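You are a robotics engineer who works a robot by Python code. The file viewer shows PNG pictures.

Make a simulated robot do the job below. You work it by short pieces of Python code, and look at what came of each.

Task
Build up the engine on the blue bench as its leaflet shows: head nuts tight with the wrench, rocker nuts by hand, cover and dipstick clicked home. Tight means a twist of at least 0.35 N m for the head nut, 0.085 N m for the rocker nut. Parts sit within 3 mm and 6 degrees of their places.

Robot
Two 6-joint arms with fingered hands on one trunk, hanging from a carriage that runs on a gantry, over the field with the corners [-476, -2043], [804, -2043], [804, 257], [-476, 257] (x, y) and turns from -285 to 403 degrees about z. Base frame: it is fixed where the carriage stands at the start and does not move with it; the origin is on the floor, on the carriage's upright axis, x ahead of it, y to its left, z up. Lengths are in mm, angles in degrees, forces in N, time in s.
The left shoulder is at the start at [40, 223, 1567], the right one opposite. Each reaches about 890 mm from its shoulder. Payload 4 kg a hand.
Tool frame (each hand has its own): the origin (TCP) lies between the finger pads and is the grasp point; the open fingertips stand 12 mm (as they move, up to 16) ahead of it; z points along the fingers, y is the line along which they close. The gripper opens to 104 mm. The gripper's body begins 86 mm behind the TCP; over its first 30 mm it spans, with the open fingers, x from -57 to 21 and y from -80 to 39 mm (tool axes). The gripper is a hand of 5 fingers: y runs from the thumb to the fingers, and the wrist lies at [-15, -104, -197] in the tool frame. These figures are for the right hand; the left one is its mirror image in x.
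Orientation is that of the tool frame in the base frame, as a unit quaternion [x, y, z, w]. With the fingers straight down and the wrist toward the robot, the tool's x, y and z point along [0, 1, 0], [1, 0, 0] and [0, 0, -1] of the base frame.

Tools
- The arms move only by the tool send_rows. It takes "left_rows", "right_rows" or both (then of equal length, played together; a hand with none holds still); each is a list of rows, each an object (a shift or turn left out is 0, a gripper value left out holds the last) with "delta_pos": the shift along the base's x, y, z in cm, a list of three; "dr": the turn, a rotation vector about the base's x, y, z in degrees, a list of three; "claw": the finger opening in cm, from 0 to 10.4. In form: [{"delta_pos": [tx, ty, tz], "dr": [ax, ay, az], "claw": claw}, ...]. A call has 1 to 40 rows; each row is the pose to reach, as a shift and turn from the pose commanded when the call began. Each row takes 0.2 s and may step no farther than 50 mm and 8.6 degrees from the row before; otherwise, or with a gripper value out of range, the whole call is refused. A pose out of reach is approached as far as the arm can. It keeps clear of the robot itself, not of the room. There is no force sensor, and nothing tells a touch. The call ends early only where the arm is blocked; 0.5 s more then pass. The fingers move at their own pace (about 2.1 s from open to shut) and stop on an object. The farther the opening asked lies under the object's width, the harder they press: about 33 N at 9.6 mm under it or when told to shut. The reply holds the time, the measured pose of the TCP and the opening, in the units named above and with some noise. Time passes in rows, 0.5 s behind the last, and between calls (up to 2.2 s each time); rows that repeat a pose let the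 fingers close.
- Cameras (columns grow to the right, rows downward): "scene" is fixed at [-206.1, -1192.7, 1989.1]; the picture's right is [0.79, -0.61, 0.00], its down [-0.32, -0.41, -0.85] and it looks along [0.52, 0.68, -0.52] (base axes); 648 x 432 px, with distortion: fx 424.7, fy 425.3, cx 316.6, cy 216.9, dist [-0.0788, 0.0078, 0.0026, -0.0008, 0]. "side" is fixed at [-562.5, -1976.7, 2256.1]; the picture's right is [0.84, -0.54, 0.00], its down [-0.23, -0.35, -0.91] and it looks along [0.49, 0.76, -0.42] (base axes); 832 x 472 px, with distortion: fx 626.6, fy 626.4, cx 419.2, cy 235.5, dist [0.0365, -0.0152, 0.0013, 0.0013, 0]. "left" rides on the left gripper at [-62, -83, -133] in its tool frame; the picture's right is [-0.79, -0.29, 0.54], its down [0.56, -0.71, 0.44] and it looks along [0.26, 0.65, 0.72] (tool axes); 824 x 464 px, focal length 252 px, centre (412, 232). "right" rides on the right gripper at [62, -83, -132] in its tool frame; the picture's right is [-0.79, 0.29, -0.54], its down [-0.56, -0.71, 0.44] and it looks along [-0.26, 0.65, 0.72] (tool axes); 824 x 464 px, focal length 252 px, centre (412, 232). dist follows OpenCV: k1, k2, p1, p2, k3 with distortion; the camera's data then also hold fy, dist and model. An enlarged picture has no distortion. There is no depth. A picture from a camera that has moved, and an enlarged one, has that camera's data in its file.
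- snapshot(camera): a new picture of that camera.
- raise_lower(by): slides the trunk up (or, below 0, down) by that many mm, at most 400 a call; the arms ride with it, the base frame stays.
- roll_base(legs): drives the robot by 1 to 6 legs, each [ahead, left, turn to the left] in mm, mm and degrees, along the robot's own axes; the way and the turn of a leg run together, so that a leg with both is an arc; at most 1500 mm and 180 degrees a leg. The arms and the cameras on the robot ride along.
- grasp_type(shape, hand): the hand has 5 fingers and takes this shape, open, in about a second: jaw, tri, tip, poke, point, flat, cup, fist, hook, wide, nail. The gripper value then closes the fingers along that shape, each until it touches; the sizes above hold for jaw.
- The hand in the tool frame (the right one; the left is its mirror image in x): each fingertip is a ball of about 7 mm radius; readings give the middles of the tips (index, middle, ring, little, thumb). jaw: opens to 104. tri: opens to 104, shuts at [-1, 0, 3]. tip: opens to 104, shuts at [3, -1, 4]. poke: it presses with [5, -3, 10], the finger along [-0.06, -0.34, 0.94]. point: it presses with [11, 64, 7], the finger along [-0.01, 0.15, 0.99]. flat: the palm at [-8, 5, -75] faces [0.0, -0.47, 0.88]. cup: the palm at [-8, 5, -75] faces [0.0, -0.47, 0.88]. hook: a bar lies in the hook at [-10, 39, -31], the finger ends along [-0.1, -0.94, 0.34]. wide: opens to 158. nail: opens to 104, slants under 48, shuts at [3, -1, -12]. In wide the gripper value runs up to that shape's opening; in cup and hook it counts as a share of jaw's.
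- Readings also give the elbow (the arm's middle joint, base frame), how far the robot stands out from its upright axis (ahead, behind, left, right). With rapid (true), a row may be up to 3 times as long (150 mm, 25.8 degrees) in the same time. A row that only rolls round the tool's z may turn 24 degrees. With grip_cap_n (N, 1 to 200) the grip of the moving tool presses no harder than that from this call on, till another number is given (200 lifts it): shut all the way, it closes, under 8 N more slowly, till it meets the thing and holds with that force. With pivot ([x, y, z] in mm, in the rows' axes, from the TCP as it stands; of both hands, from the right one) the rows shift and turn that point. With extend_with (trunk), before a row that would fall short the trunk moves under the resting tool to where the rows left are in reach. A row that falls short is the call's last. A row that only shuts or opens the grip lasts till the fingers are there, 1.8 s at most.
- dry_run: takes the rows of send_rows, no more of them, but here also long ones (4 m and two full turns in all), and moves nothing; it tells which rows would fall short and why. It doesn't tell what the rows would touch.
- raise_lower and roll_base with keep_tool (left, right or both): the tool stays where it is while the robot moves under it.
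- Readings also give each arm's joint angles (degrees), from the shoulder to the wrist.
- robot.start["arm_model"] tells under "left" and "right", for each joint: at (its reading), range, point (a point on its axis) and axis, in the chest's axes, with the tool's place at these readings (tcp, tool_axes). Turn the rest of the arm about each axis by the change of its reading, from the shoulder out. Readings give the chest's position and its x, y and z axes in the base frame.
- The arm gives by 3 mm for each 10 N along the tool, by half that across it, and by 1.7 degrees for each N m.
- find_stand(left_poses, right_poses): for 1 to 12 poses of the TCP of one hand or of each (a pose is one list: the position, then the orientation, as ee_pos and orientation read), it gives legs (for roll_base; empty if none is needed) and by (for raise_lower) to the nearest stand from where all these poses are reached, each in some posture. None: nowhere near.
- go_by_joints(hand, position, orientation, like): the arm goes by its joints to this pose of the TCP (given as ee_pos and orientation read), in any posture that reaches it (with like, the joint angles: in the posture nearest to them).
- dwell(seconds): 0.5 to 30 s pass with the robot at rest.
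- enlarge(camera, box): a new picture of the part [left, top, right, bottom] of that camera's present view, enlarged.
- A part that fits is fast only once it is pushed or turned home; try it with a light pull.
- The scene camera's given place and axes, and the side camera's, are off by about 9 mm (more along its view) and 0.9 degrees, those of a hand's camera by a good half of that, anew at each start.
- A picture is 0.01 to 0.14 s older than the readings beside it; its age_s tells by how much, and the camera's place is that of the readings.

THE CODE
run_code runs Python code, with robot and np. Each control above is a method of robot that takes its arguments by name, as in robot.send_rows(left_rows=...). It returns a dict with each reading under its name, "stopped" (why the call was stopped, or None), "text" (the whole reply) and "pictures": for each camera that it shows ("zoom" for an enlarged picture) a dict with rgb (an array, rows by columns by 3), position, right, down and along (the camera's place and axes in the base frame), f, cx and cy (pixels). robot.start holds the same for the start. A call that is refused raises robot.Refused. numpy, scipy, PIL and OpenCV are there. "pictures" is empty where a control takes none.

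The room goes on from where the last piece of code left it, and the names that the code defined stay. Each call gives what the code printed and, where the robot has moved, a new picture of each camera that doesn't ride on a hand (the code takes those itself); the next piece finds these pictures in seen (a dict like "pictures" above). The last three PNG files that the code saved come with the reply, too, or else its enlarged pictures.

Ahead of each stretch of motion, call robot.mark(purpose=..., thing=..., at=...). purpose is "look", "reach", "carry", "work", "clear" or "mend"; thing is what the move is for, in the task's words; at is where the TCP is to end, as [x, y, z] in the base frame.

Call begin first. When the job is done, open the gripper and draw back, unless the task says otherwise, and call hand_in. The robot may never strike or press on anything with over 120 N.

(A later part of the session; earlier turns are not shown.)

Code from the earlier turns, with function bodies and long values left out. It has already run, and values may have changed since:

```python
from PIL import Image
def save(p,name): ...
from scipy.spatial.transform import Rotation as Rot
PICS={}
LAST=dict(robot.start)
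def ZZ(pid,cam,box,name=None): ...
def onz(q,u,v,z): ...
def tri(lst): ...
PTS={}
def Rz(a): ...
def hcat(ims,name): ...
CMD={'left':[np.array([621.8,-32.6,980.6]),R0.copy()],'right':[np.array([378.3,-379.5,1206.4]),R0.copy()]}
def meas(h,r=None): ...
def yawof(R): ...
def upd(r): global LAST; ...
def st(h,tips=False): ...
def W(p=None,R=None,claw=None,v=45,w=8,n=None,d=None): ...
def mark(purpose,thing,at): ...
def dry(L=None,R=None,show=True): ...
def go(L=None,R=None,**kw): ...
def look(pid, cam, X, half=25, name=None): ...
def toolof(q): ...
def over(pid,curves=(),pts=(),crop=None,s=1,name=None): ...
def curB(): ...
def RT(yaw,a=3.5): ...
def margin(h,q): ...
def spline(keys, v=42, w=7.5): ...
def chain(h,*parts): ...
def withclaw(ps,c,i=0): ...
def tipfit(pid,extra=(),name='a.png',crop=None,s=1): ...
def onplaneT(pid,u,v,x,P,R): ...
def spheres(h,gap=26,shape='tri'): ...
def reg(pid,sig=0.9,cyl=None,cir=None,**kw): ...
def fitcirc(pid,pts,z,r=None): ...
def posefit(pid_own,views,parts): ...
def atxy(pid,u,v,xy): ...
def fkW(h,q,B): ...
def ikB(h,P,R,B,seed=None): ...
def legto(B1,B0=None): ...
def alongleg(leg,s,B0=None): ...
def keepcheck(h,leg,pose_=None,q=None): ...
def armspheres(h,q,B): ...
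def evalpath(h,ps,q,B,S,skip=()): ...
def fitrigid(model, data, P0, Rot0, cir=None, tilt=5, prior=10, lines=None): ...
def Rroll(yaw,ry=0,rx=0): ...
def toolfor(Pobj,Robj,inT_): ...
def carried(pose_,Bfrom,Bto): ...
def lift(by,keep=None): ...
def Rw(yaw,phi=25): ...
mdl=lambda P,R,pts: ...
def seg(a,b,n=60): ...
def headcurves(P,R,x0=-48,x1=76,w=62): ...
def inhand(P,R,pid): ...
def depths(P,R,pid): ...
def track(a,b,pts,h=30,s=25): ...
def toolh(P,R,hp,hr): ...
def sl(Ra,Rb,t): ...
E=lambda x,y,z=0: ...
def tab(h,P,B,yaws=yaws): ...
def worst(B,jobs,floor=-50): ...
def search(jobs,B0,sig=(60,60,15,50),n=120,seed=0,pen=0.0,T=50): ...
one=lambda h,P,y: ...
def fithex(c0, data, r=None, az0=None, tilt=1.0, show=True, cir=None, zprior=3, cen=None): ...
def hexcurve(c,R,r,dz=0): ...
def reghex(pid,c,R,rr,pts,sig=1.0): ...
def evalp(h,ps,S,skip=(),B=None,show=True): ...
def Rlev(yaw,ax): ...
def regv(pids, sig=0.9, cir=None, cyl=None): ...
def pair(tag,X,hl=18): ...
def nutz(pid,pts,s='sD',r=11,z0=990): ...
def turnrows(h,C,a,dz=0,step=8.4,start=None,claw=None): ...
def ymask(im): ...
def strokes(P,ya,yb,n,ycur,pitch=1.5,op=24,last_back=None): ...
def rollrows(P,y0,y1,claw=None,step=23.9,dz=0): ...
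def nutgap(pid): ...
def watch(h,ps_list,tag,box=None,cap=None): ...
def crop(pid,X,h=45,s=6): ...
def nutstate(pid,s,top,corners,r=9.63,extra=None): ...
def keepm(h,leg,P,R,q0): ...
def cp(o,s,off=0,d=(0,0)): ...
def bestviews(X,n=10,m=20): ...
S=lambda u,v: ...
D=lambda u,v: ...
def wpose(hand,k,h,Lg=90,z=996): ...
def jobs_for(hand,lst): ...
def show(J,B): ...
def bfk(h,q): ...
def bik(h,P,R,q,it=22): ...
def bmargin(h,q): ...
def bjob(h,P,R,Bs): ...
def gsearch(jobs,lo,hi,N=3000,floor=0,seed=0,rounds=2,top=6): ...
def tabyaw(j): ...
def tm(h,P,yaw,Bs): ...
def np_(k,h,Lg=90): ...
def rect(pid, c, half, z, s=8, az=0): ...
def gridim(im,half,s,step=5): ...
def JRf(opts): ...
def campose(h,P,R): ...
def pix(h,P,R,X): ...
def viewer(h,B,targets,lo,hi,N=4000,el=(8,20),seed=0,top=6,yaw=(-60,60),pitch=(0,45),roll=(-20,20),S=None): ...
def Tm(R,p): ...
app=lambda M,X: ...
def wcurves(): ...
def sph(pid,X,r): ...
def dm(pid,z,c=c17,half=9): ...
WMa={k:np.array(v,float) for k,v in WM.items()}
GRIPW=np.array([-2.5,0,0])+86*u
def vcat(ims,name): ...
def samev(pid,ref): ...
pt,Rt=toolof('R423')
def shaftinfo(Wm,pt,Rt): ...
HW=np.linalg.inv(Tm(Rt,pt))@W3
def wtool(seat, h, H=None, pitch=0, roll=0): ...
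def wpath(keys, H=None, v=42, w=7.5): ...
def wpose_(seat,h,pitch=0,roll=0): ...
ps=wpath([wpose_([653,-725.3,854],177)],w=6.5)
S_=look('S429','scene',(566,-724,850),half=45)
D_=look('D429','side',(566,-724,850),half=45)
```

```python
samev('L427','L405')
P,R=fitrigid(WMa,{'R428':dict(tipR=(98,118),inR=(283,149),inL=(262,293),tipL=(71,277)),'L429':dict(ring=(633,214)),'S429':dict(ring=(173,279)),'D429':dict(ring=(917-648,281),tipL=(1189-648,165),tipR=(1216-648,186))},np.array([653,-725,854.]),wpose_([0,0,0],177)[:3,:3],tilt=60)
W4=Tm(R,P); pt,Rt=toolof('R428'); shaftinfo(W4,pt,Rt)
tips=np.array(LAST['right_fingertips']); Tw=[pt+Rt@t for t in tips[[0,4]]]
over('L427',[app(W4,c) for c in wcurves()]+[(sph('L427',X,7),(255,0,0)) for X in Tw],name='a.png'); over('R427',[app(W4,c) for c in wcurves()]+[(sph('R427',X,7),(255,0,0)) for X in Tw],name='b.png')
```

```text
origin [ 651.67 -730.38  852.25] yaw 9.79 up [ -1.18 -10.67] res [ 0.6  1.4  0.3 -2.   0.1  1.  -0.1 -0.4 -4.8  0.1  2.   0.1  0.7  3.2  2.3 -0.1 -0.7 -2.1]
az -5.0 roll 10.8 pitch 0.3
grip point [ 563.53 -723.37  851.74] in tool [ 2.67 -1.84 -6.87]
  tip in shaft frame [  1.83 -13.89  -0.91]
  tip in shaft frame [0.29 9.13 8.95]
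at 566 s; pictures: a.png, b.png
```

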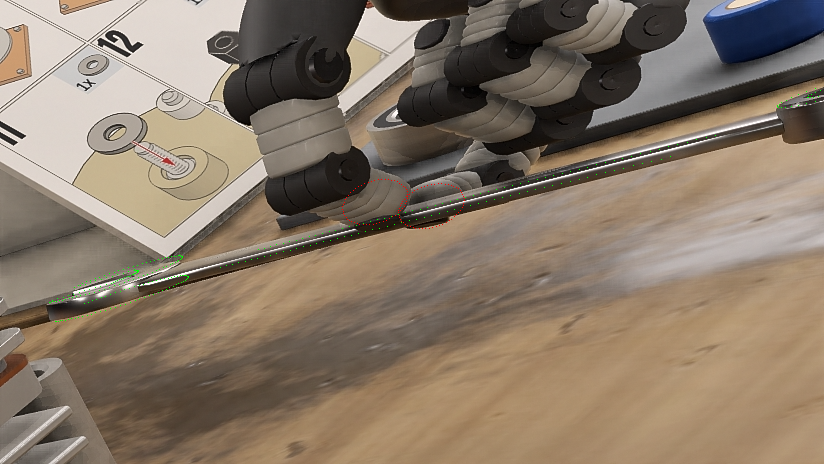

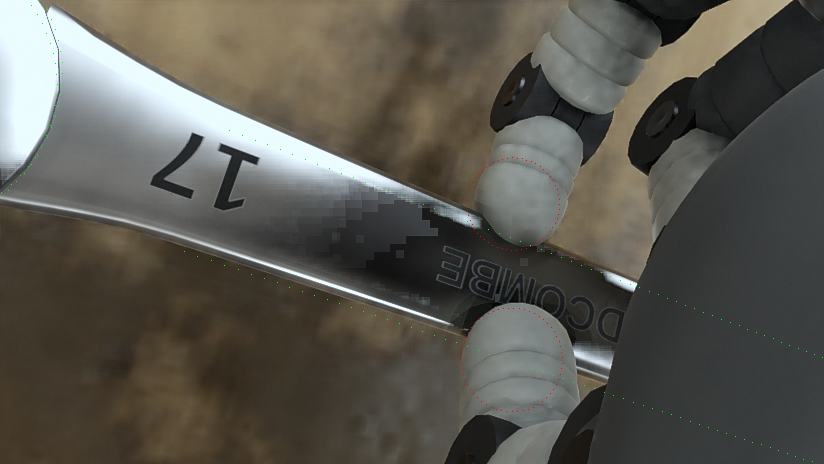

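```python
look('S430','scene',(540,-510,830),half=45,name='a.png'); look('D430','side',(540,-510,830),half=45,name='b.png')
for X in [(550,-495,828),(790,-700,830)]:
    print(X); [print('  ',c) for c in bestviews(X,10)]
print([k for k in PTS])
```

```text
(550, -495, 828)
   (6.35, 'R252_1', [124.0, 435.0], 'az -49 el 60')
   (5.25, 'R262', [489.0, 184.0], 'az -42 el 70')
   (4.66, 'R238', [435.0, 269.0], 'az 0 el 64')
   (3.74, 'R253', [335.0, 360.0], 'az -34 el 62')
   (3.64, 'L283', [456.0, 97.0], 'az -27 el 70')
   (3.39, 'R244', [135.0, 229.0], 'az -80 el 62')
   (3.26, 'R243', [348.0, 376.0], 'az -39 el 59')
   (3.24, 'R251', [362.0, 336.0], 'az -39 el 60')
   (3.23, 'R250', [360.0, 340.0], 'az -40 el 60')
   (3.21, 'R216', [417.0, 351.0], 'az 62 el 24')
(790, -700, 830)
   (3.17, 'R44', [700.0, 421.0], 'az -89 el 38')
   (3.0, 'R45', [638.0, 411.0], 'az -88 el 40')
   (2.6, 'R29', [525.0, 428.0], 'az 15 el 35')
   (2.2, 'L54', [661.0, 97.0], 'az -65 el 19')
   (2.2, 'L57', [663.0, 97.0], 'az -66 el 19')
   (2.2, 'L58', [662.0, 98.0], 'az -66 el 19')
   (2.18, 'L49', [417.0, 32.0], 'az -43 el 37')
   (2.18, 'L52', [659.0, 95.0], 'az -65 el 19')
   (2.18, 'L53', [659.0, 95.0], 'az -65 el 19')
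   (2.18, 'L55', [659.0, 96.0], 'az -65 el 19')
['B1', 'B2', 'HH', 'K1', 'K2', 'N1', 'N2', 'N3', 'N4', 'P1', 'P2', 'T1', 'V1', 'V2', 'bBL', 'bBR', 'bFL', 'bFR', 'h1', 'knob', 'sA', 'sB', 'sC', 'sD', 'tube', 'g1', 'g2', 'g3', 'g4', 'g5', 'g6', 'gp2', 'gp3', 'gp4', 'hdBR', 'hdFL', 'hdFR', 'plug', 'ring', 'rs1', 'rs2', 'vs1', 'vs2', 'hdBL', 'lfBL', 'lfBR', 'lfTL', 'lfTR', 'T2', 'cbC', 'cbA', 'h2', 'cvBL', 'cvBR', 'cvFL', 'cvFR', 'gp1', 'prh1', 'prh2', 'tp2', 'tp1', 'Eh2', 'Epin', 'Eplug', 'Er1', 'Er2', 'Ev1', 'Ev2', 'Fv1', 'Fv2', 'Fr1', 'Fr2', 'Fplug', 'Fh2', 'Fpin', 'wtipL', 'wtipR', 'winL', 'winR']
at 566 s; pictures: a.png, b.png
```

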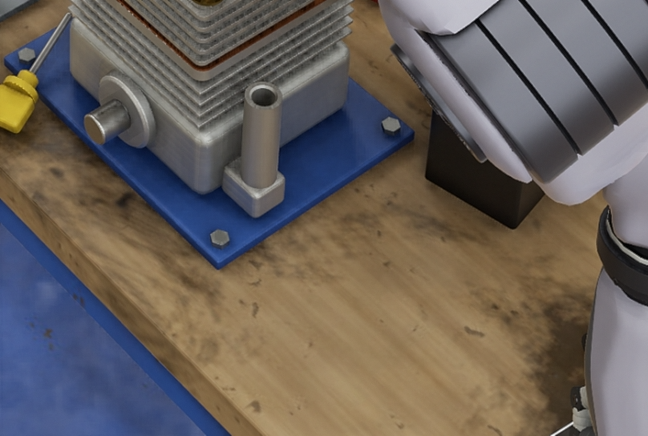

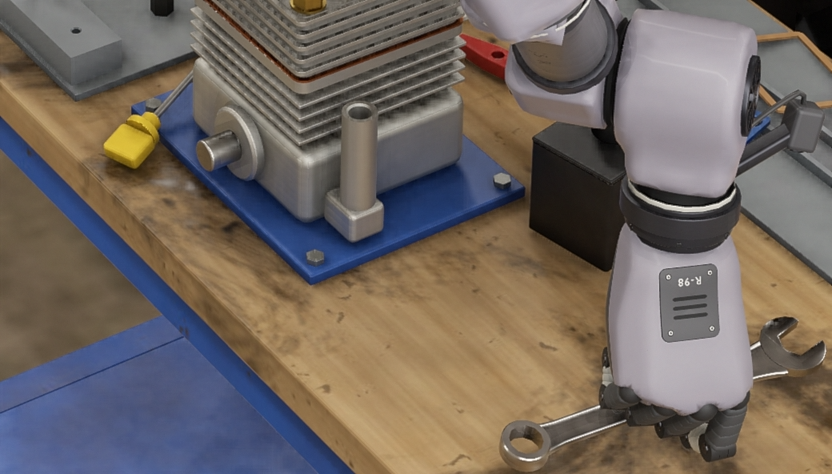

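```python
for k in ('bBL','bBR','bFL','bFR'): print(k,PTS[k])
a=crop('S430',(466,-498,828),h=40,s=6); b=crop('D430',(466,-498,828),h=40,s=6); hcat([a,b],'a.png')
print(tri([('S430',219.5,263),('D430',311,277)]),tri([('S430',414,133),('D430',524,188)]))
for n,uv in [('boss FR bottom',(('S430',256,217),('D430',353,241))),('boss BR bottom',(('S430',284,196),('D430',383,226))),('case FR bottom',(('S430',203,194),('D430',306,222))),('case BR',(('S430',346,103),('D430',460,158)))]:
    print(n,[onz(p,u,v,827).round(1) for p,u,v in uv])
save(PICS['R216'],'b.png'); save(PICS['R29'],'c.png')
```

```text
bBL [ 620.12 -305.89  831.52]
bBR [ 620.   -491.09  832.32]
bFL [ 478.27 -305.13  832.01]
bFR [ 478.11 -491.18  832.41]
S430 crop [171, 220, 251, 300] scale 6
D430 crop [265, 233, 345, 313] scale 6
[ 468.   -502.09  827.58] [ 628.81 -502.57  828.7 ]
boss FR bottom [array([ 508.6, -489.8,  827. ]), array([ 509.3, -486.6,  827. ])]
boss BR bottom [array([ 532.7, -488.4,  827. ]), array([ 533.4, -484.5,  827. ])]
case FR bottom [array([ 495.2, -457.2,  827. ]), array([ 495.6, -455.6,  827. ])]
case BR [array([ 614.3, -457.8,  827. ]), array([ 614.6, -454.2,  827. ])]
at 566 s; pictures: a.png, b.png, c.png
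```

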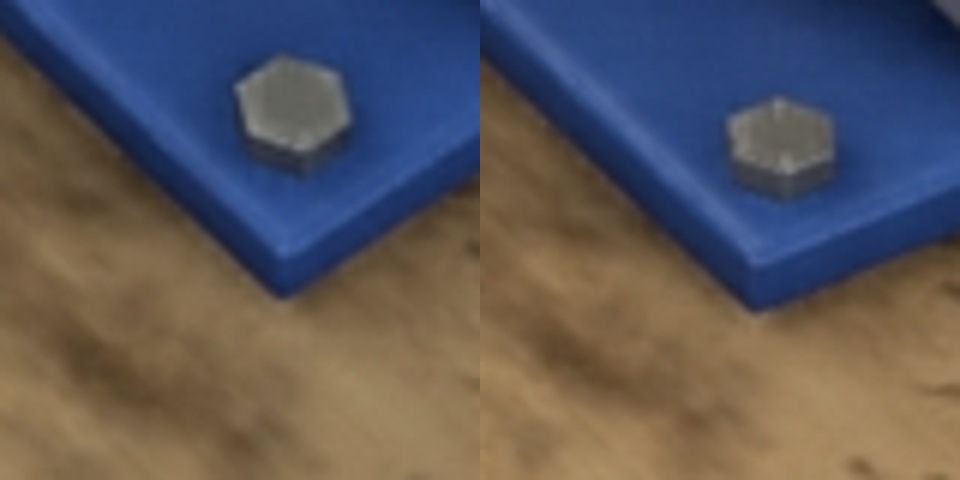

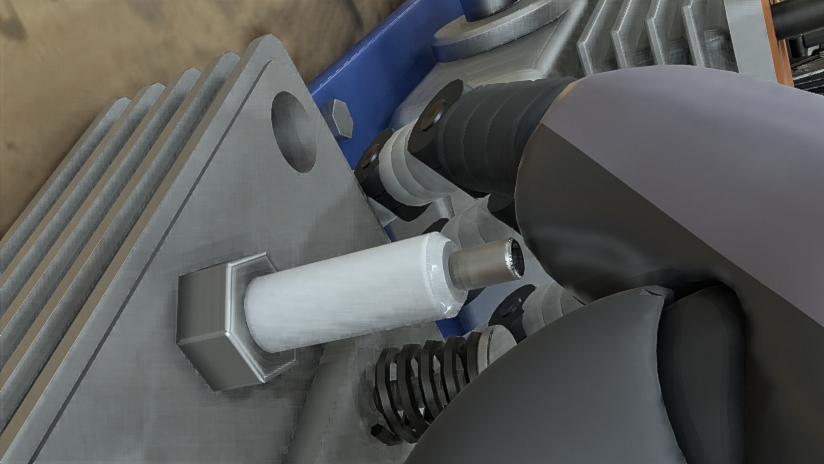

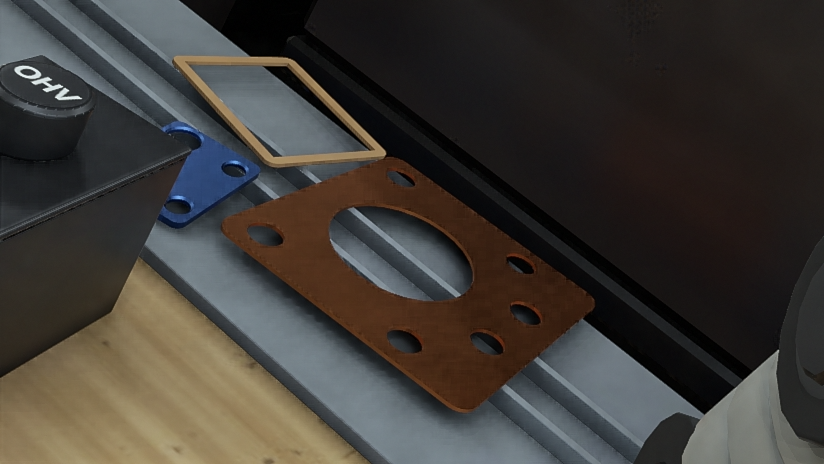

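```python
hcat([gridim(rect(p,(790,-700),70,833.6,4),70,4,10) for p in ('S418','D418','R29')],'a.png')
B=curB()
for dz in (0,-40,-80):
    B2=[B[0],B[1],B[2],B[3]+dz]
    print(dz,[ikB('right',np.array([x,y,836.]),RT(yw),B2) for x,y,yw in [(715,-690,-90),(715,-690,-70),(720,-660,-60)]])
```

```text
0 [(-99, None), (-99, None), (-99, None)]
-40 [(-99, None), (np.float64(25.7), array([ -1.,  29.,   0.,  41.,  -6., -62., 124.])), (np.float64(29.4), array([ -2.,  28.,   0.,  44., -11., -60., 119.]))]
-80 [(np.float64(26.2), array([  1.,  33.,   0.,  46.,   5., -80., 133.])), (np.float64(26.0), array([ -9.,  33.,   0.,  58.,  -0., -73., 124.])), (np.float64(27.2), array([ -9.,  31.,   0.,  60.,  -6., -69., 118.]))]
at 566 s; pictures: a.png
```

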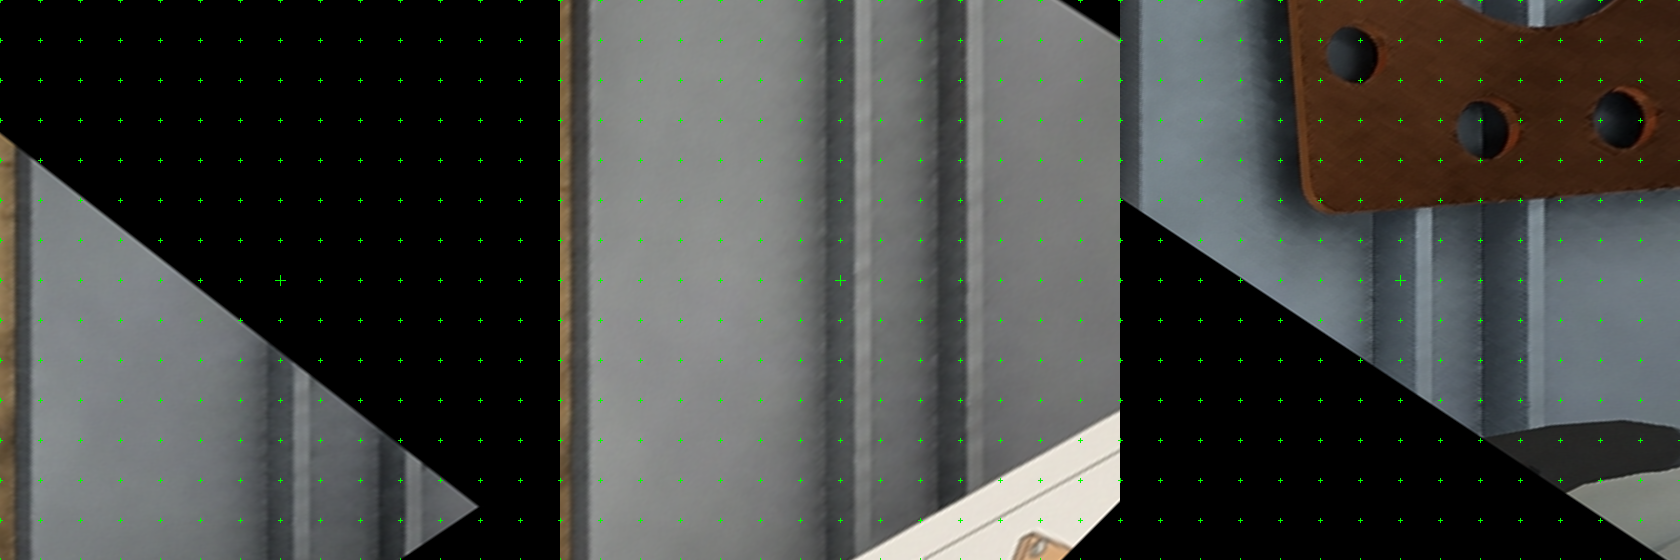

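```python
HW=np.linalg.inv(Tm(Rt,pt))@W4; CMD['right']=[pt.copy(),Rt.copy()]
mark('mend','wrench',[704,-697,832])
keepcheck('left',[0,0,0]); B=curB(); B2=[B[0],B[1],B[2],B[3]-90]
print(ikB('left',*CMD['left'],B2),ikB('right',*CMD['right'],B2),ikB('right',*wtool([790,-712,838],170,pitch=3.8),B2),ikB('right',np.array([704,-697,834.]),RT(-100),B2))
print(wpose_([0,0,0],170,pitch=3.8)[:3,:3]@Rz(-15))
```

```text
left [12, 12, 12, 12, 12, 12, 12, 12, 12, 12, 12] [ 20.  -4.   0.  64.  76. -77. -92.]
(np.float64(10.1), array([ 15.,  -5.,   0.,  86.,  71., -82., -74.])) (np.float64(1.5), array([-55.,  53.,   0.,  95.,  51., -46., 166.])) (np.float64(15.6), array([-17.,  44.,   0.,  65.,  42., -69., 152.])) (np.float64(25.2), array([  2.,  34.,   0.,  47.,  11., -86., 139.]))
[[ 0.98  0.17 -0.07]
 [-0.17  0.98  0.01]
 [ 0.07  0.    1.  ]]
at 566 s; pictures: none, as the robot has not moved
```

```python
B2=[B[0],B[1],B[2],B[3]-70]
for x in (740,760,790): print(x,ikB('right',*wtool([x,-716,850],174,pitch=2),B),ikB('right',*wtool([x,-716,850],174,pitch=2),B2))
print(ikB('right',np.array([704,-697,834.]),RT(-100),B2),ikB('right',*wtool([790,-712,838],172,pitch=3.8),B2))
ps=wpath([wpose_([760,-716,851],174,pitch=2)],v=30,w=4); o=evalp('right',ps,spheres('right',10,'tip'))
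dry(None,ps)
```

```text
740 (np.float64(25.2), array([-11.,  34.,   0.,  49.,  34., -60., 143.])) (np.float64(12.5), array([-28.,  44.,   0.,  75.,  42., -67., 156.]))
760 (np.float64(25.0), array([ -5.,  34.,   0.,  41.,  35., -58., 138.])) (np.float64(16.1), array([-23.,  44.,   0.,  70.,  43., -68., 152.]))
790 (-99, None) (np.float64(18.7), array([-16.,  44.,   0.,  61.,  43., -68., 146.]))
(np.float64(21.5), array([  7.,  32.,   0.,  36.,   8., -80., 137.])) (np.float64(20.6), array([-13.,  41.,   0.,  58.,  39., -67., 147.]))
[ 588. -717.  844.] -109 m 22 step 5 (np.float64(1.4), 'bench') [-28.  36.   0.  67.  44. -53. 146.]
[ 615. -713.  843.] -109 m 24 step 6 (np.float64(0.8), 'bench') [-22.  36.   0.  61.  42. -56. 144.]
[ 643. -710.  842.] -109 m 24 step 8 (np.float64(0.3), 'bench') [-15.  36.   0.  53.  39. -58. 142.]
[ 670. -706.  841.] -108 m 25 step 11 (np.float64(-0.2), 'bench') [ -5.  35.   0.  41.  35. -59. 138.]
min margin 22.4 max step 11 min clear -0.2
dry(4): every row is in reach
at 566 s; pictures: scene, side
```

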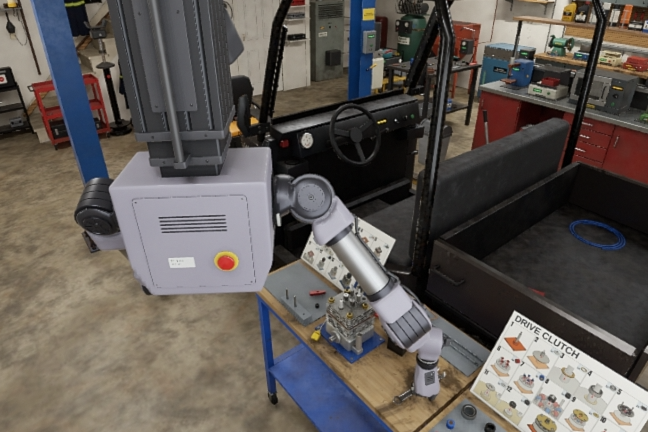

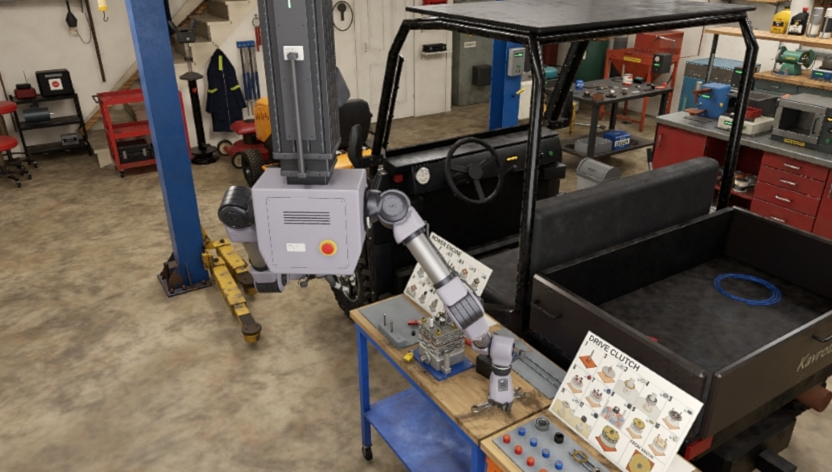

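```python
go(None,ps); st('right',True)
ZZ('R431','right',[235,170,385,280])
lift(-70,keep='both'); st('right',True)
ZZ('R432','right',[235,170,385,280],'a.png'); ZZ('R433','right',[320,205,470,315],'b.png')
for p in('R431','R432'): print(track(PICS['R428']['rgb'],PICS[p]['rgb'],[(98,118),(283,149),(262,293),(71,277),(565,325)],h=18,s=40))
S_=look('S432','scene',(690,-710,845),half=50); D_=look('D432','side',(690,-710,845),half=50); hcat([S_['rgb'],D_['rgb']],'c.png')
```

```text
right t 567.7 pos [ 670.6 -705.8  841.1] yaw -108.4 err [0.84 0.16 0.28] [0.19 0.31 0.24] gap 5.4 q [-4, 35, 0, 40, 35, -59, 137]
right t 567.7 pos [ 670.6 -705.8  841.1] yaw -108.4 err [0.84 0.16 0.28] [0.19 0.31 0.24] gap 5.4 q [-4, 35, 0, 40, 35, -59, 137]
   tips [[7.5, 10.8, -10.6], [-9.5, -3.0, -58.8], [-26.8, -5.4, -64.5], [-42.7, -6.9, -70.0], [0.7, -13.3, -12.2]]
left t 569.3 pos [ 343.1  -59.  1040.7] yaw -21.8 err [-1.9 -0.   0.7] [-0.15  0.26 -0.03] gap 22.3 q [16, -5, 0, 82, 72, -81, -78]
right t 569.3 pos [ 671.5 -705.5  841.5] yaw -108.4 err [1.74 0.46 0.68] [0.05 0.13 0.08] gap 5.7 q [-22, 44, 0, 70, 43, -68, 151]
right t 569.3 pos [ 671.5 -705.5  841.5] yaw -108.4 err [1.74 0.46 0.68] [0.05 0.13 0.08] gap 5.7 q [-22, 44, 0, 70, 43, -68, 151]
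   tips [[7.2, 12.2, -10.5], [-9.5, -3.0, -58.8], [-26.8, -5.4, -64.5], [-42.7, -6.9, -70.0], [0.7, -13.3, -12.2]]
[(-40, -9, 0.46), (40, -37, 0.86), (0, -1, 0.91), (-22, -34, 0.32), (-1, -1, 0.87)]
[(-40, -5, 0.58), (40, -40, 0.78), (-1, -16, 0.92), (-33, 23, 0.41), (-3, -11, 0.91)]
at 569 s; pictures: scene, side, a.png, b.png, c.png
```

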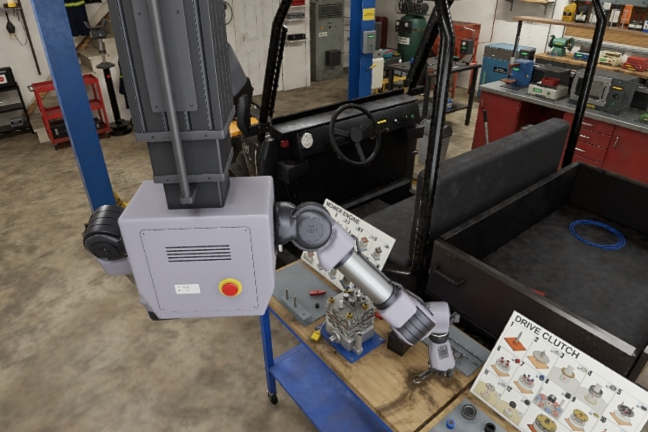

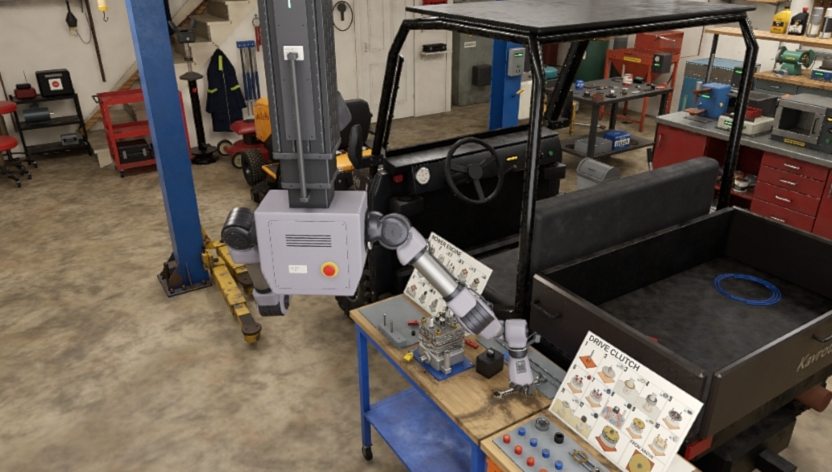

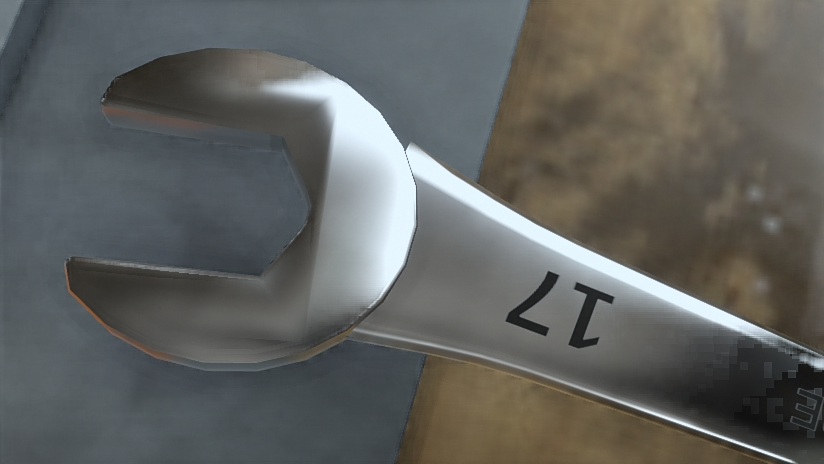

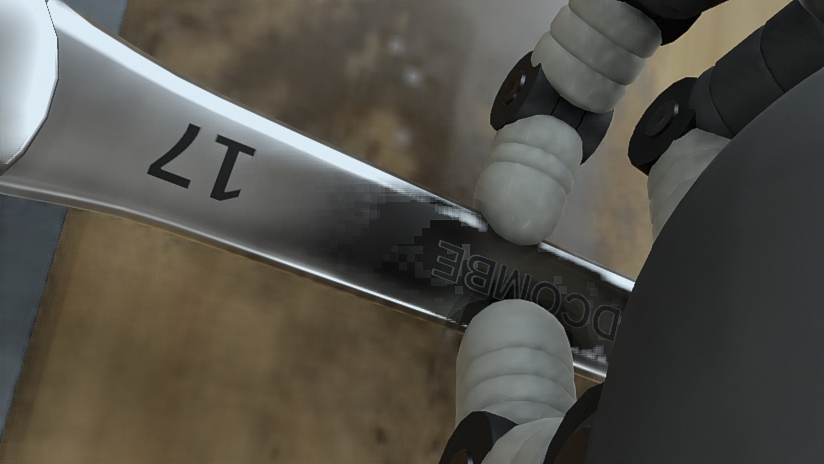

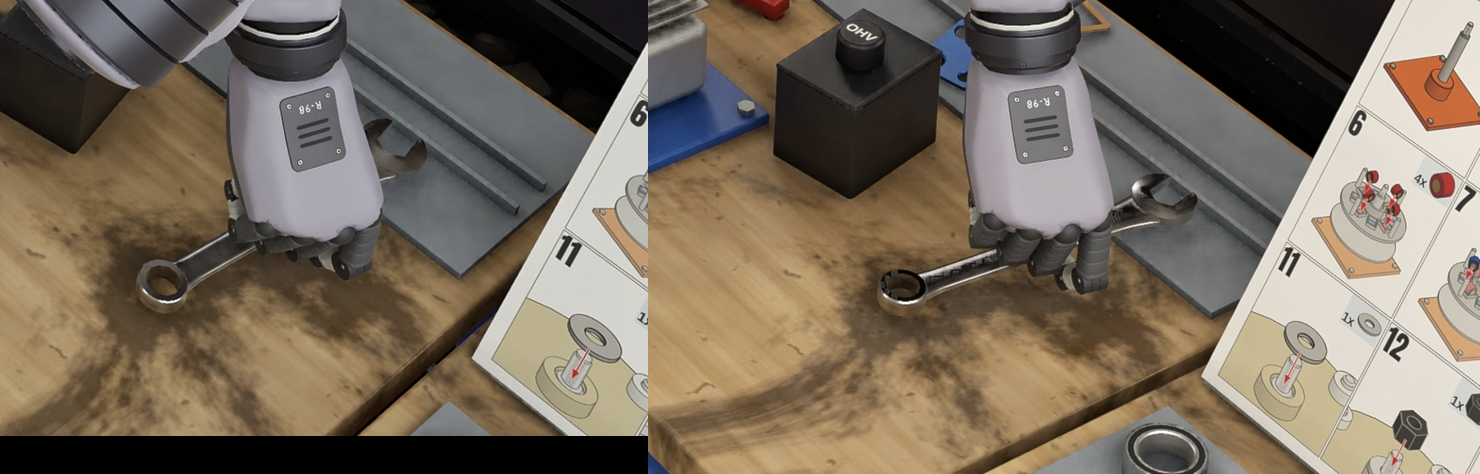

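```python
pt,Rt=toolof('R432'); G0=Tm(Rt,pt)@HW
P,R=fitrigid(WMa,{'R432':dict(tipR=(104,101),inR=(282,137),inL=(261,277),tipL=(70,260)),'S432':dict(ring=(161,281)),'D432':dict(ring=(902-648,285),tipL=(1165-648,177),tipR=(1194-648,194))},G0[:3,3],G0[:3,:3],tilt=20)
W5=Tm(R,P); shaftinfo(W5,pt,Rt); HW=np.linalg.inv(Tm(Rt,pt))@W5; CMD['right']=[pt.copy(),Rt.copy()]
ps=wpath([wpose_([789,-717,846],172,pitch=3.2),wpose_([791,-717,841.5],172,pitch=3.6)],v=18,w=4); evalp('right',ps,spheres('right',10,'tip'))
go(None,ps); st('right',True)
ZZ('R434','right',[215,170,365,280]); over('R434',[seg((793.7,-760,833.6),(793.7,-670,833.6)),seg((797.7,-760,833.6),(797.7,-670,833.6)),seg((720,-760,826),(720,-670,826))],name='a.png')
S_=look('S434','scene',(700,-710,835),half=45); D_=look('D434','side',(700,-710,835),half=45); hcat([S_['rgb'],D_['rgb']],'c.png')
```

```text
origin [ 760.62 -716.03  848.77] yaw 8.52 up [-1.23 -4.17] res [-0.6  5.6  0.4 -0.6 -1.3  0.4  1.5 -2.3  0.5 -0.2 -0.7  0.3  1.2 -0.1 -3.5 -1.2]
az -6.4 roll 4.3 pitch 0.8
grip point [ 672.7  -706.74  847.55] in tool [ 3.88 -0.98 -6.01]
  tip in shaft frame [  0.36 -14.29   0.73]
  tip in shaft frame [-1.06 10.6   9.31]
[ 682. -704.  841.] -109 m 17 step 3 (np.float64(0.0), 'bench') [-19.  43.   0.  67.  40. -69. 151.]
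[ 693. -703.  838.] -109 m 18 step 4 (np.float64(-2.5), 'bench') [-15.  42.   0.  62.  37. -70. 150.]
[ 701. -703.  830.] -109 m 19 step 5 (np.float64(-10.4), 'bench') [-12.  40.   0.  57.  33. -69. 149.]
min margin 17.4 max step 5 min clear -10.4
right t 570.4 pos [ 701.4 -704.7  830.4] yaw -109.0 err [ 0.86 -1.26  0.74] [ 0.33  0.26 -0.09] gap 5.7 q [-11, 40, 0, 57, 34, -69, 148]
right t 570.4 pos [ 701.4 -704.7  830.4] yaw -109.0 err [ 0.86 -1.26  0.74] [ 0.33  0.26 -0.09] gap 5.7 q [-11, 40, 0, 57, 34, -69, 148]
   tips [[7.2, 12.2, -10.5], [-9.5, -3.0, -58.8], [-26.8, -5.4, -64.5], [-42.7, -6.9, -70.0], [0.7, -13.3, -12.2]]
at 570 s; pictures: scene, side, a.png, c.png
```

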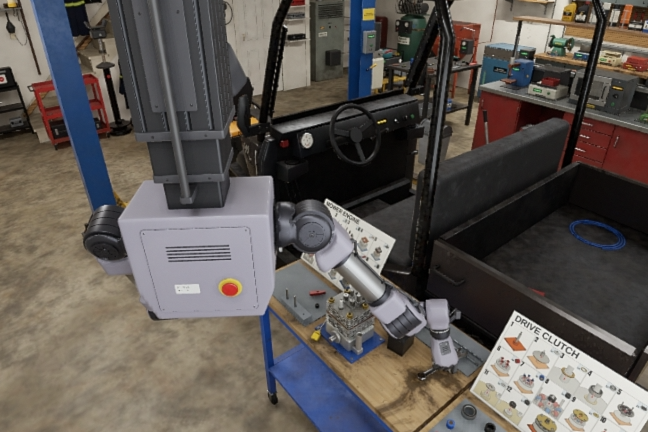

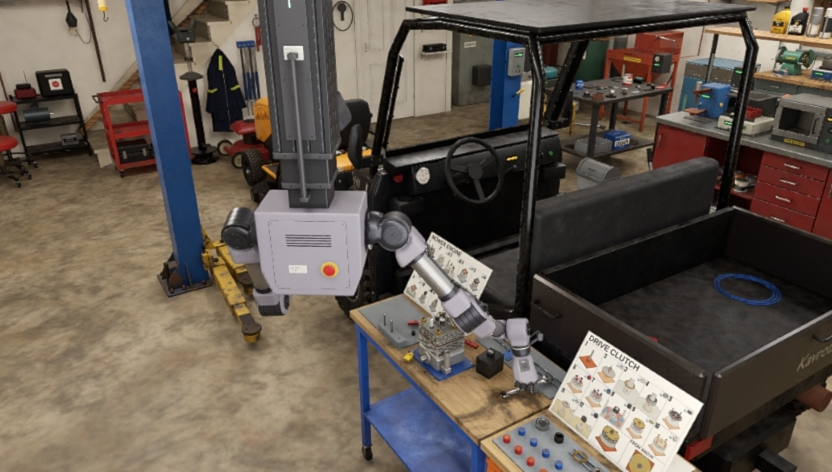

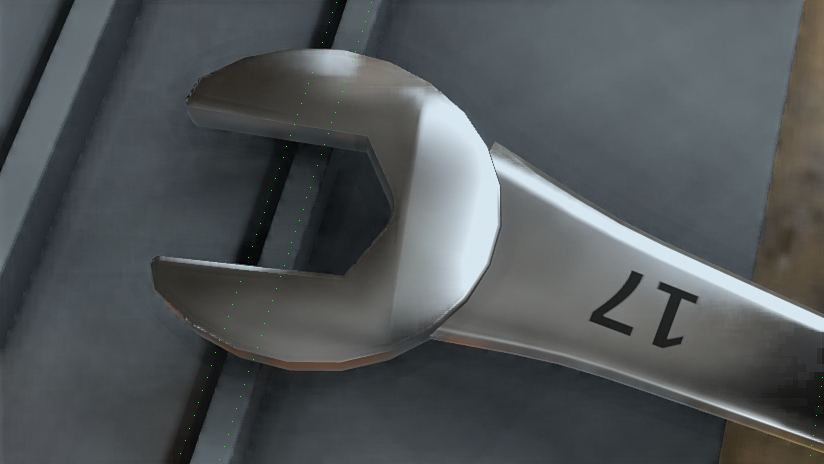

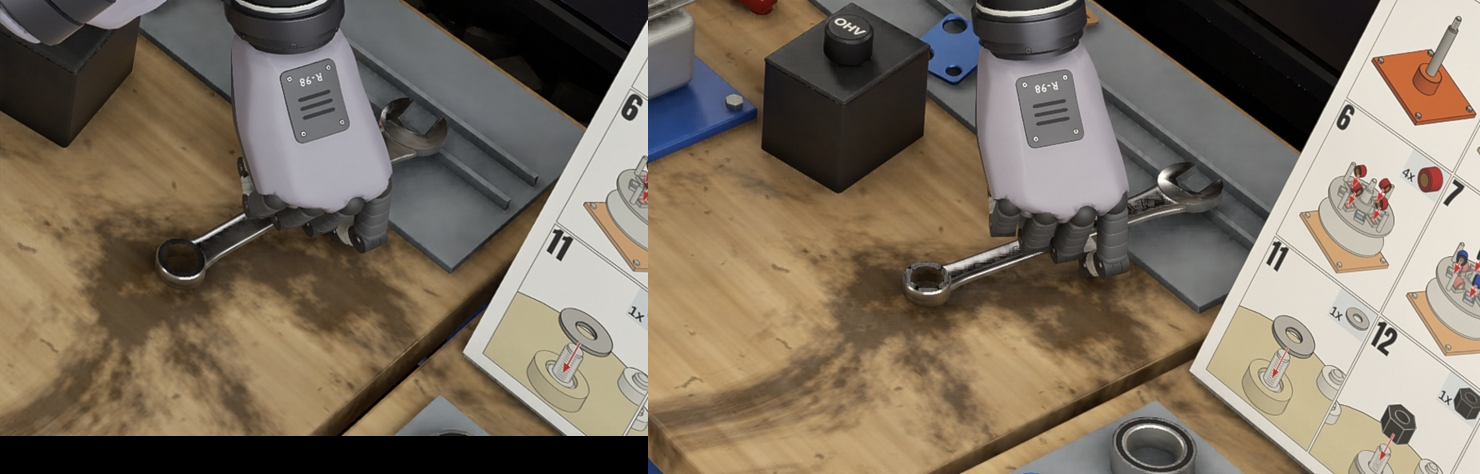

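```python
p,R=CMD['right']
go(None,[W(d=[0,0,-4.6],v=5),W(claw=30,n=3)]); st('right')
gp=app(wpose_([791,-717.5,837],172,pitch=3.6),GRIPW); print(gp)
RG=Rot.from_rotvec(Rz(-8)@[0,-np.radians(3.6),0]).as_matrix()@RT(-98)
tg=gp+Rz(-8)@[3,0,0]-RG@[-1.1,0.5,4]
p,R=CMD['right']
ps=spline([(p,R),(p+[0,0,12],R),(tg+[0,0,19],RG)],v=20,w=7); 
go(None,ps); upd(robot.grasp_type(shape='tri',hand='right')); st('right',True)
ZZ('R435','right',[215,170,365,280],'a.png'); ZZ('R436','right',[360,215,530,385],'b.png')
S_=look('S435','scene',(700,-710,835),half=45); D_=look('D435','side',(700,-710,835),half=45); hcat([S_['rgb'],D_['rgb']],'c.png')
```

```text
right t 572.3 pos [ 702.9 -705.1  826.7] yaw -109.0 err [ 2.36 -1.66  1.64] [ 0.33  0.26 -0.09] gap 30.2 q [-10, 39, 0, 55, 33, -69, 148]
right t 572.3 pos [ 702.9 -705.1  826.7] yaw -109.0 err [ 2.36 -1.66  1.64] [ 0.33  0.26 -0.09] gap 30.2 q [-10, 39, 0, 55, 33, -69, 148]
[ 703.53 -705.86  831.45]
right t 573.5 pos [ 709.8 -706.6  854.5] yaw -98.5 err [ 2.36 -0.94  0.03] [ 0.2   0.11 -0.27] gap 30.2 q [-1, 34, 0, 49, 9, -82, 141]
right t 574.4 pos [ 709.7 -706.8  854.5] yaw -98.5 err [ 2.26 -1.14  0.03] [ 0.08  0.01 -0.27] gap 95.9 q [-1, 34, 0, 49, 9, -82, 141]
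   tips [[11.0, 58.3, 2.4], [-9.6, 54.3, 4.2], [-25.9, -7.2, -55.0], [-42.1, -10.0, -62.7], [1.6, -56.9, 1.4]]
at 574 s; pictures: scene, side, a.png, b.png, c.png
```

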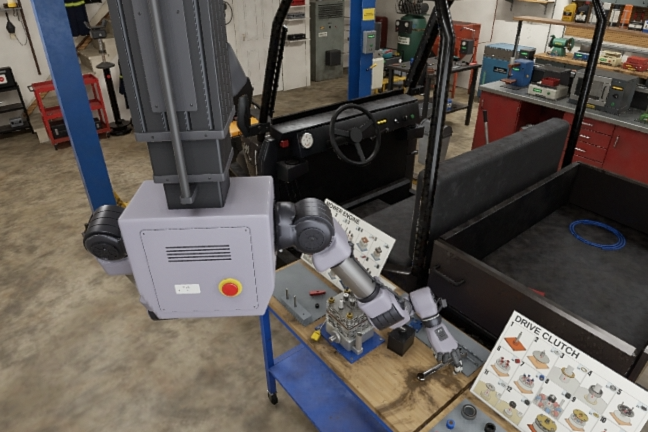

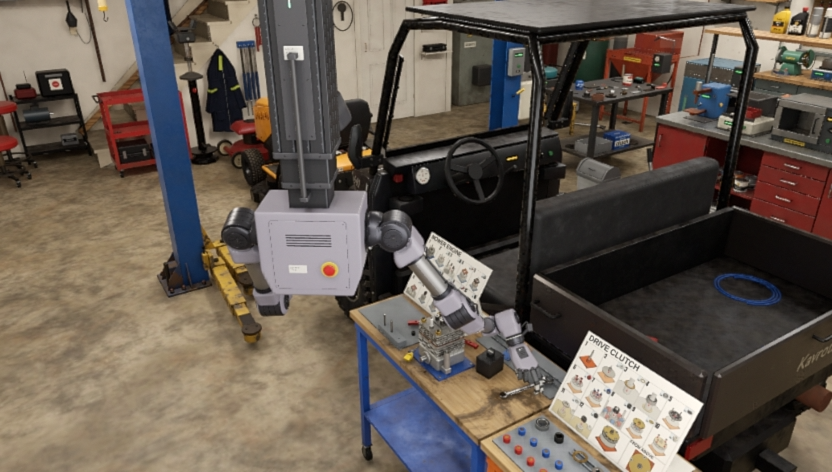

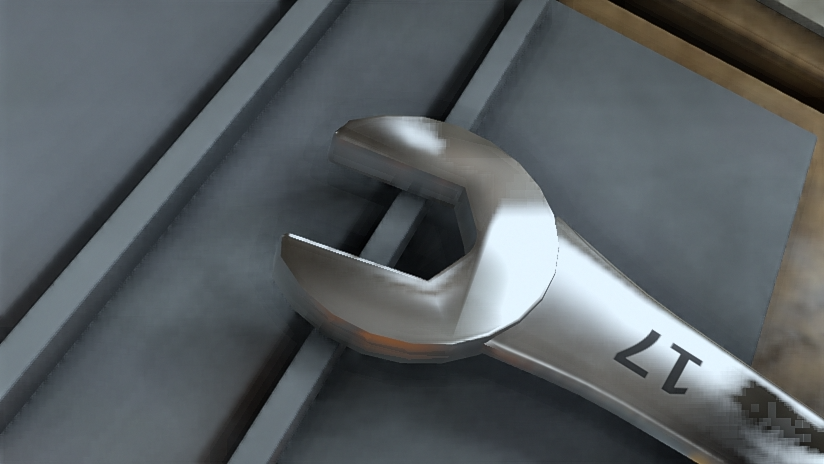

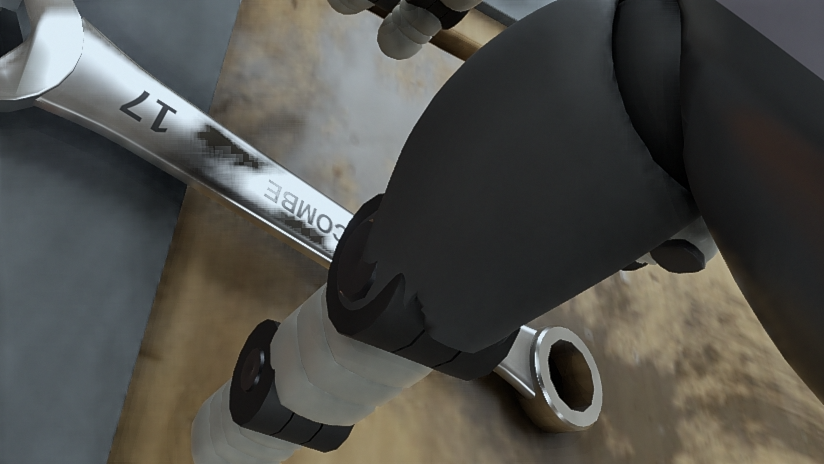

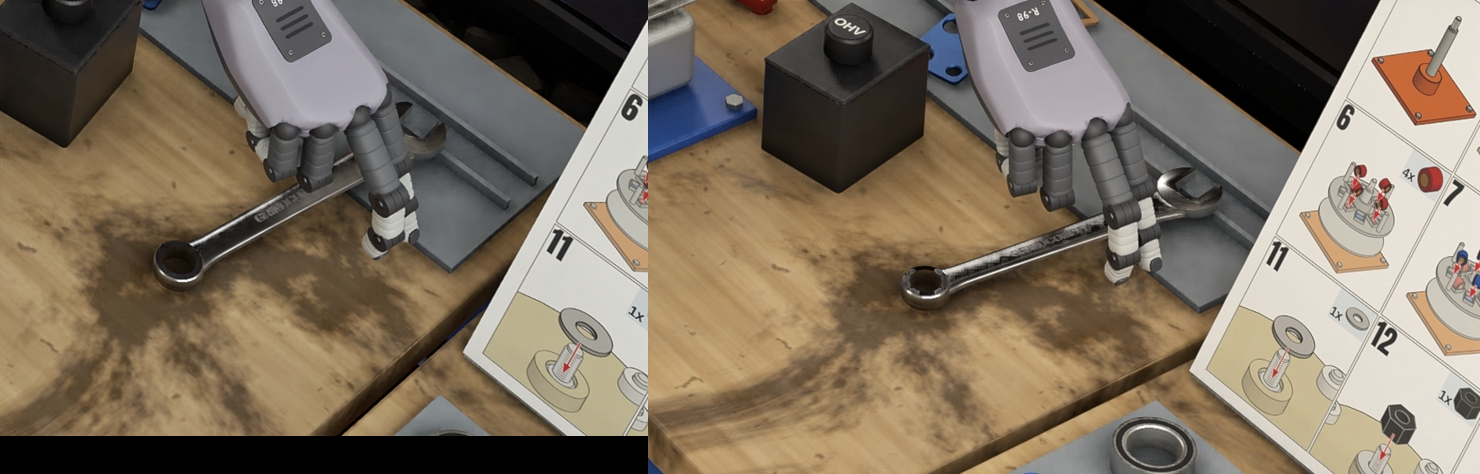

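```python
pt,Rt=toolof('R435'); G0=wpose_([791,-717.5,836.6],172,pitch=3.2)
P,R=fitrigid(WMa,{'R435':dict(tipR=(336,132),inR=(466,187),inL=(428,281),tipL=(288,234)),'R436':dict(ring=(572,376)),'S435':dict(ring=(177,260)),'D435':dict(ring=(926-648,281))},G0[:3,3],G0[:3,:3],tilt=.3,prior=3)
W6=Tm(R,P); shaftinfo(W6,pt,Rt)
over('R436',[app(W6,c) for c in wcurves()],name='a.png')
print(pt,meas('right')[0])
```

```text
origin [ 791.84 -718.35  836.81] yaw 6.16 up [-3.23  0.53] res [ 0.9  3.5 -0.2 -0.6 -0.4  0.2 -0.6 -1.2  1.1  0.3  0.9  1.5 -1.4  0.7]
az -8.9 roll -0.0 pitch 3.3
grip point [ 704.52 -705.39  831.75] in tool [-5.14 -3.55 21.2 ]
  tip in shaft frame [ 16.65 -60.41  22.62]
  tip in shaft frame [ 6.09 54.53 16.53]
[ 707.96 -708.14  853.41] [ 709.7 -706.8  854.5]
at 574 s; pictures: a.png
```

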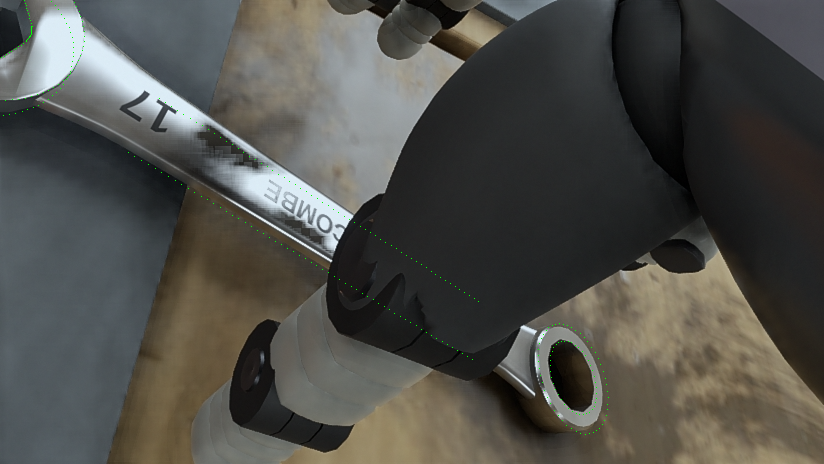

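```python
CMD['right']=[pt.copy(),Rt.copy()]
Ws=W6[:3,:3]@Rz(-15); gc=app(W6,GRIPW+[0,0,.5])+Ws@[4,-0.3,0]
RG=Ws@Rz(-90)@RT(0,3.0); print(yawof(RG),RG[:,2])
tg=gc+[0,0,-1.0]-RG@[-1.1,0.3,3.5]; print(gc,tg)
go(None,[W(p=tg+[0,0,16],R=RG,claw=27,n=5),W(p=tg,n=3)],cap=22); st('right',True)
ZZ('R437','right',[215,150,365,260],'a.png'); ZZ('R438','right',[320,225,470,335],'b.png'); ZZ('R439','right',[420,290,540,378],'c.png')
```

```text
-99.03357494049044 [ 0.05 -0.06 -1.  ]
[ 708.39 -706.3   832.48] [ 709.35 -705.96  835.02]
right t 576.5 pos [ 711.  -705.   835.8] yaw -98.9 err [1.65 0.96 0.78] [-0.16  0.18  0.1 ] gap 26.8 q [4, 32, 0, 40, 7, -78, 140]
right t 576.5 pos [ 711.  -705.   835.8] yaw -98.9 err [1.65 0.96 0.78] [-0.16  0.18  0.1 ] gap 26.8 q [4, 32, 0, 40, 7, -78, 140]
   tips [[6.5, 19.7, 4.4], [-9.9, 19.7, 4.3], [-26.4, -8.3, -56.6], [-42.0, -9.3, -62.2], [0.4, -20.5, 3.3]]
at 576 s; pictures: scene, side, a.png, b.png, c.png
```

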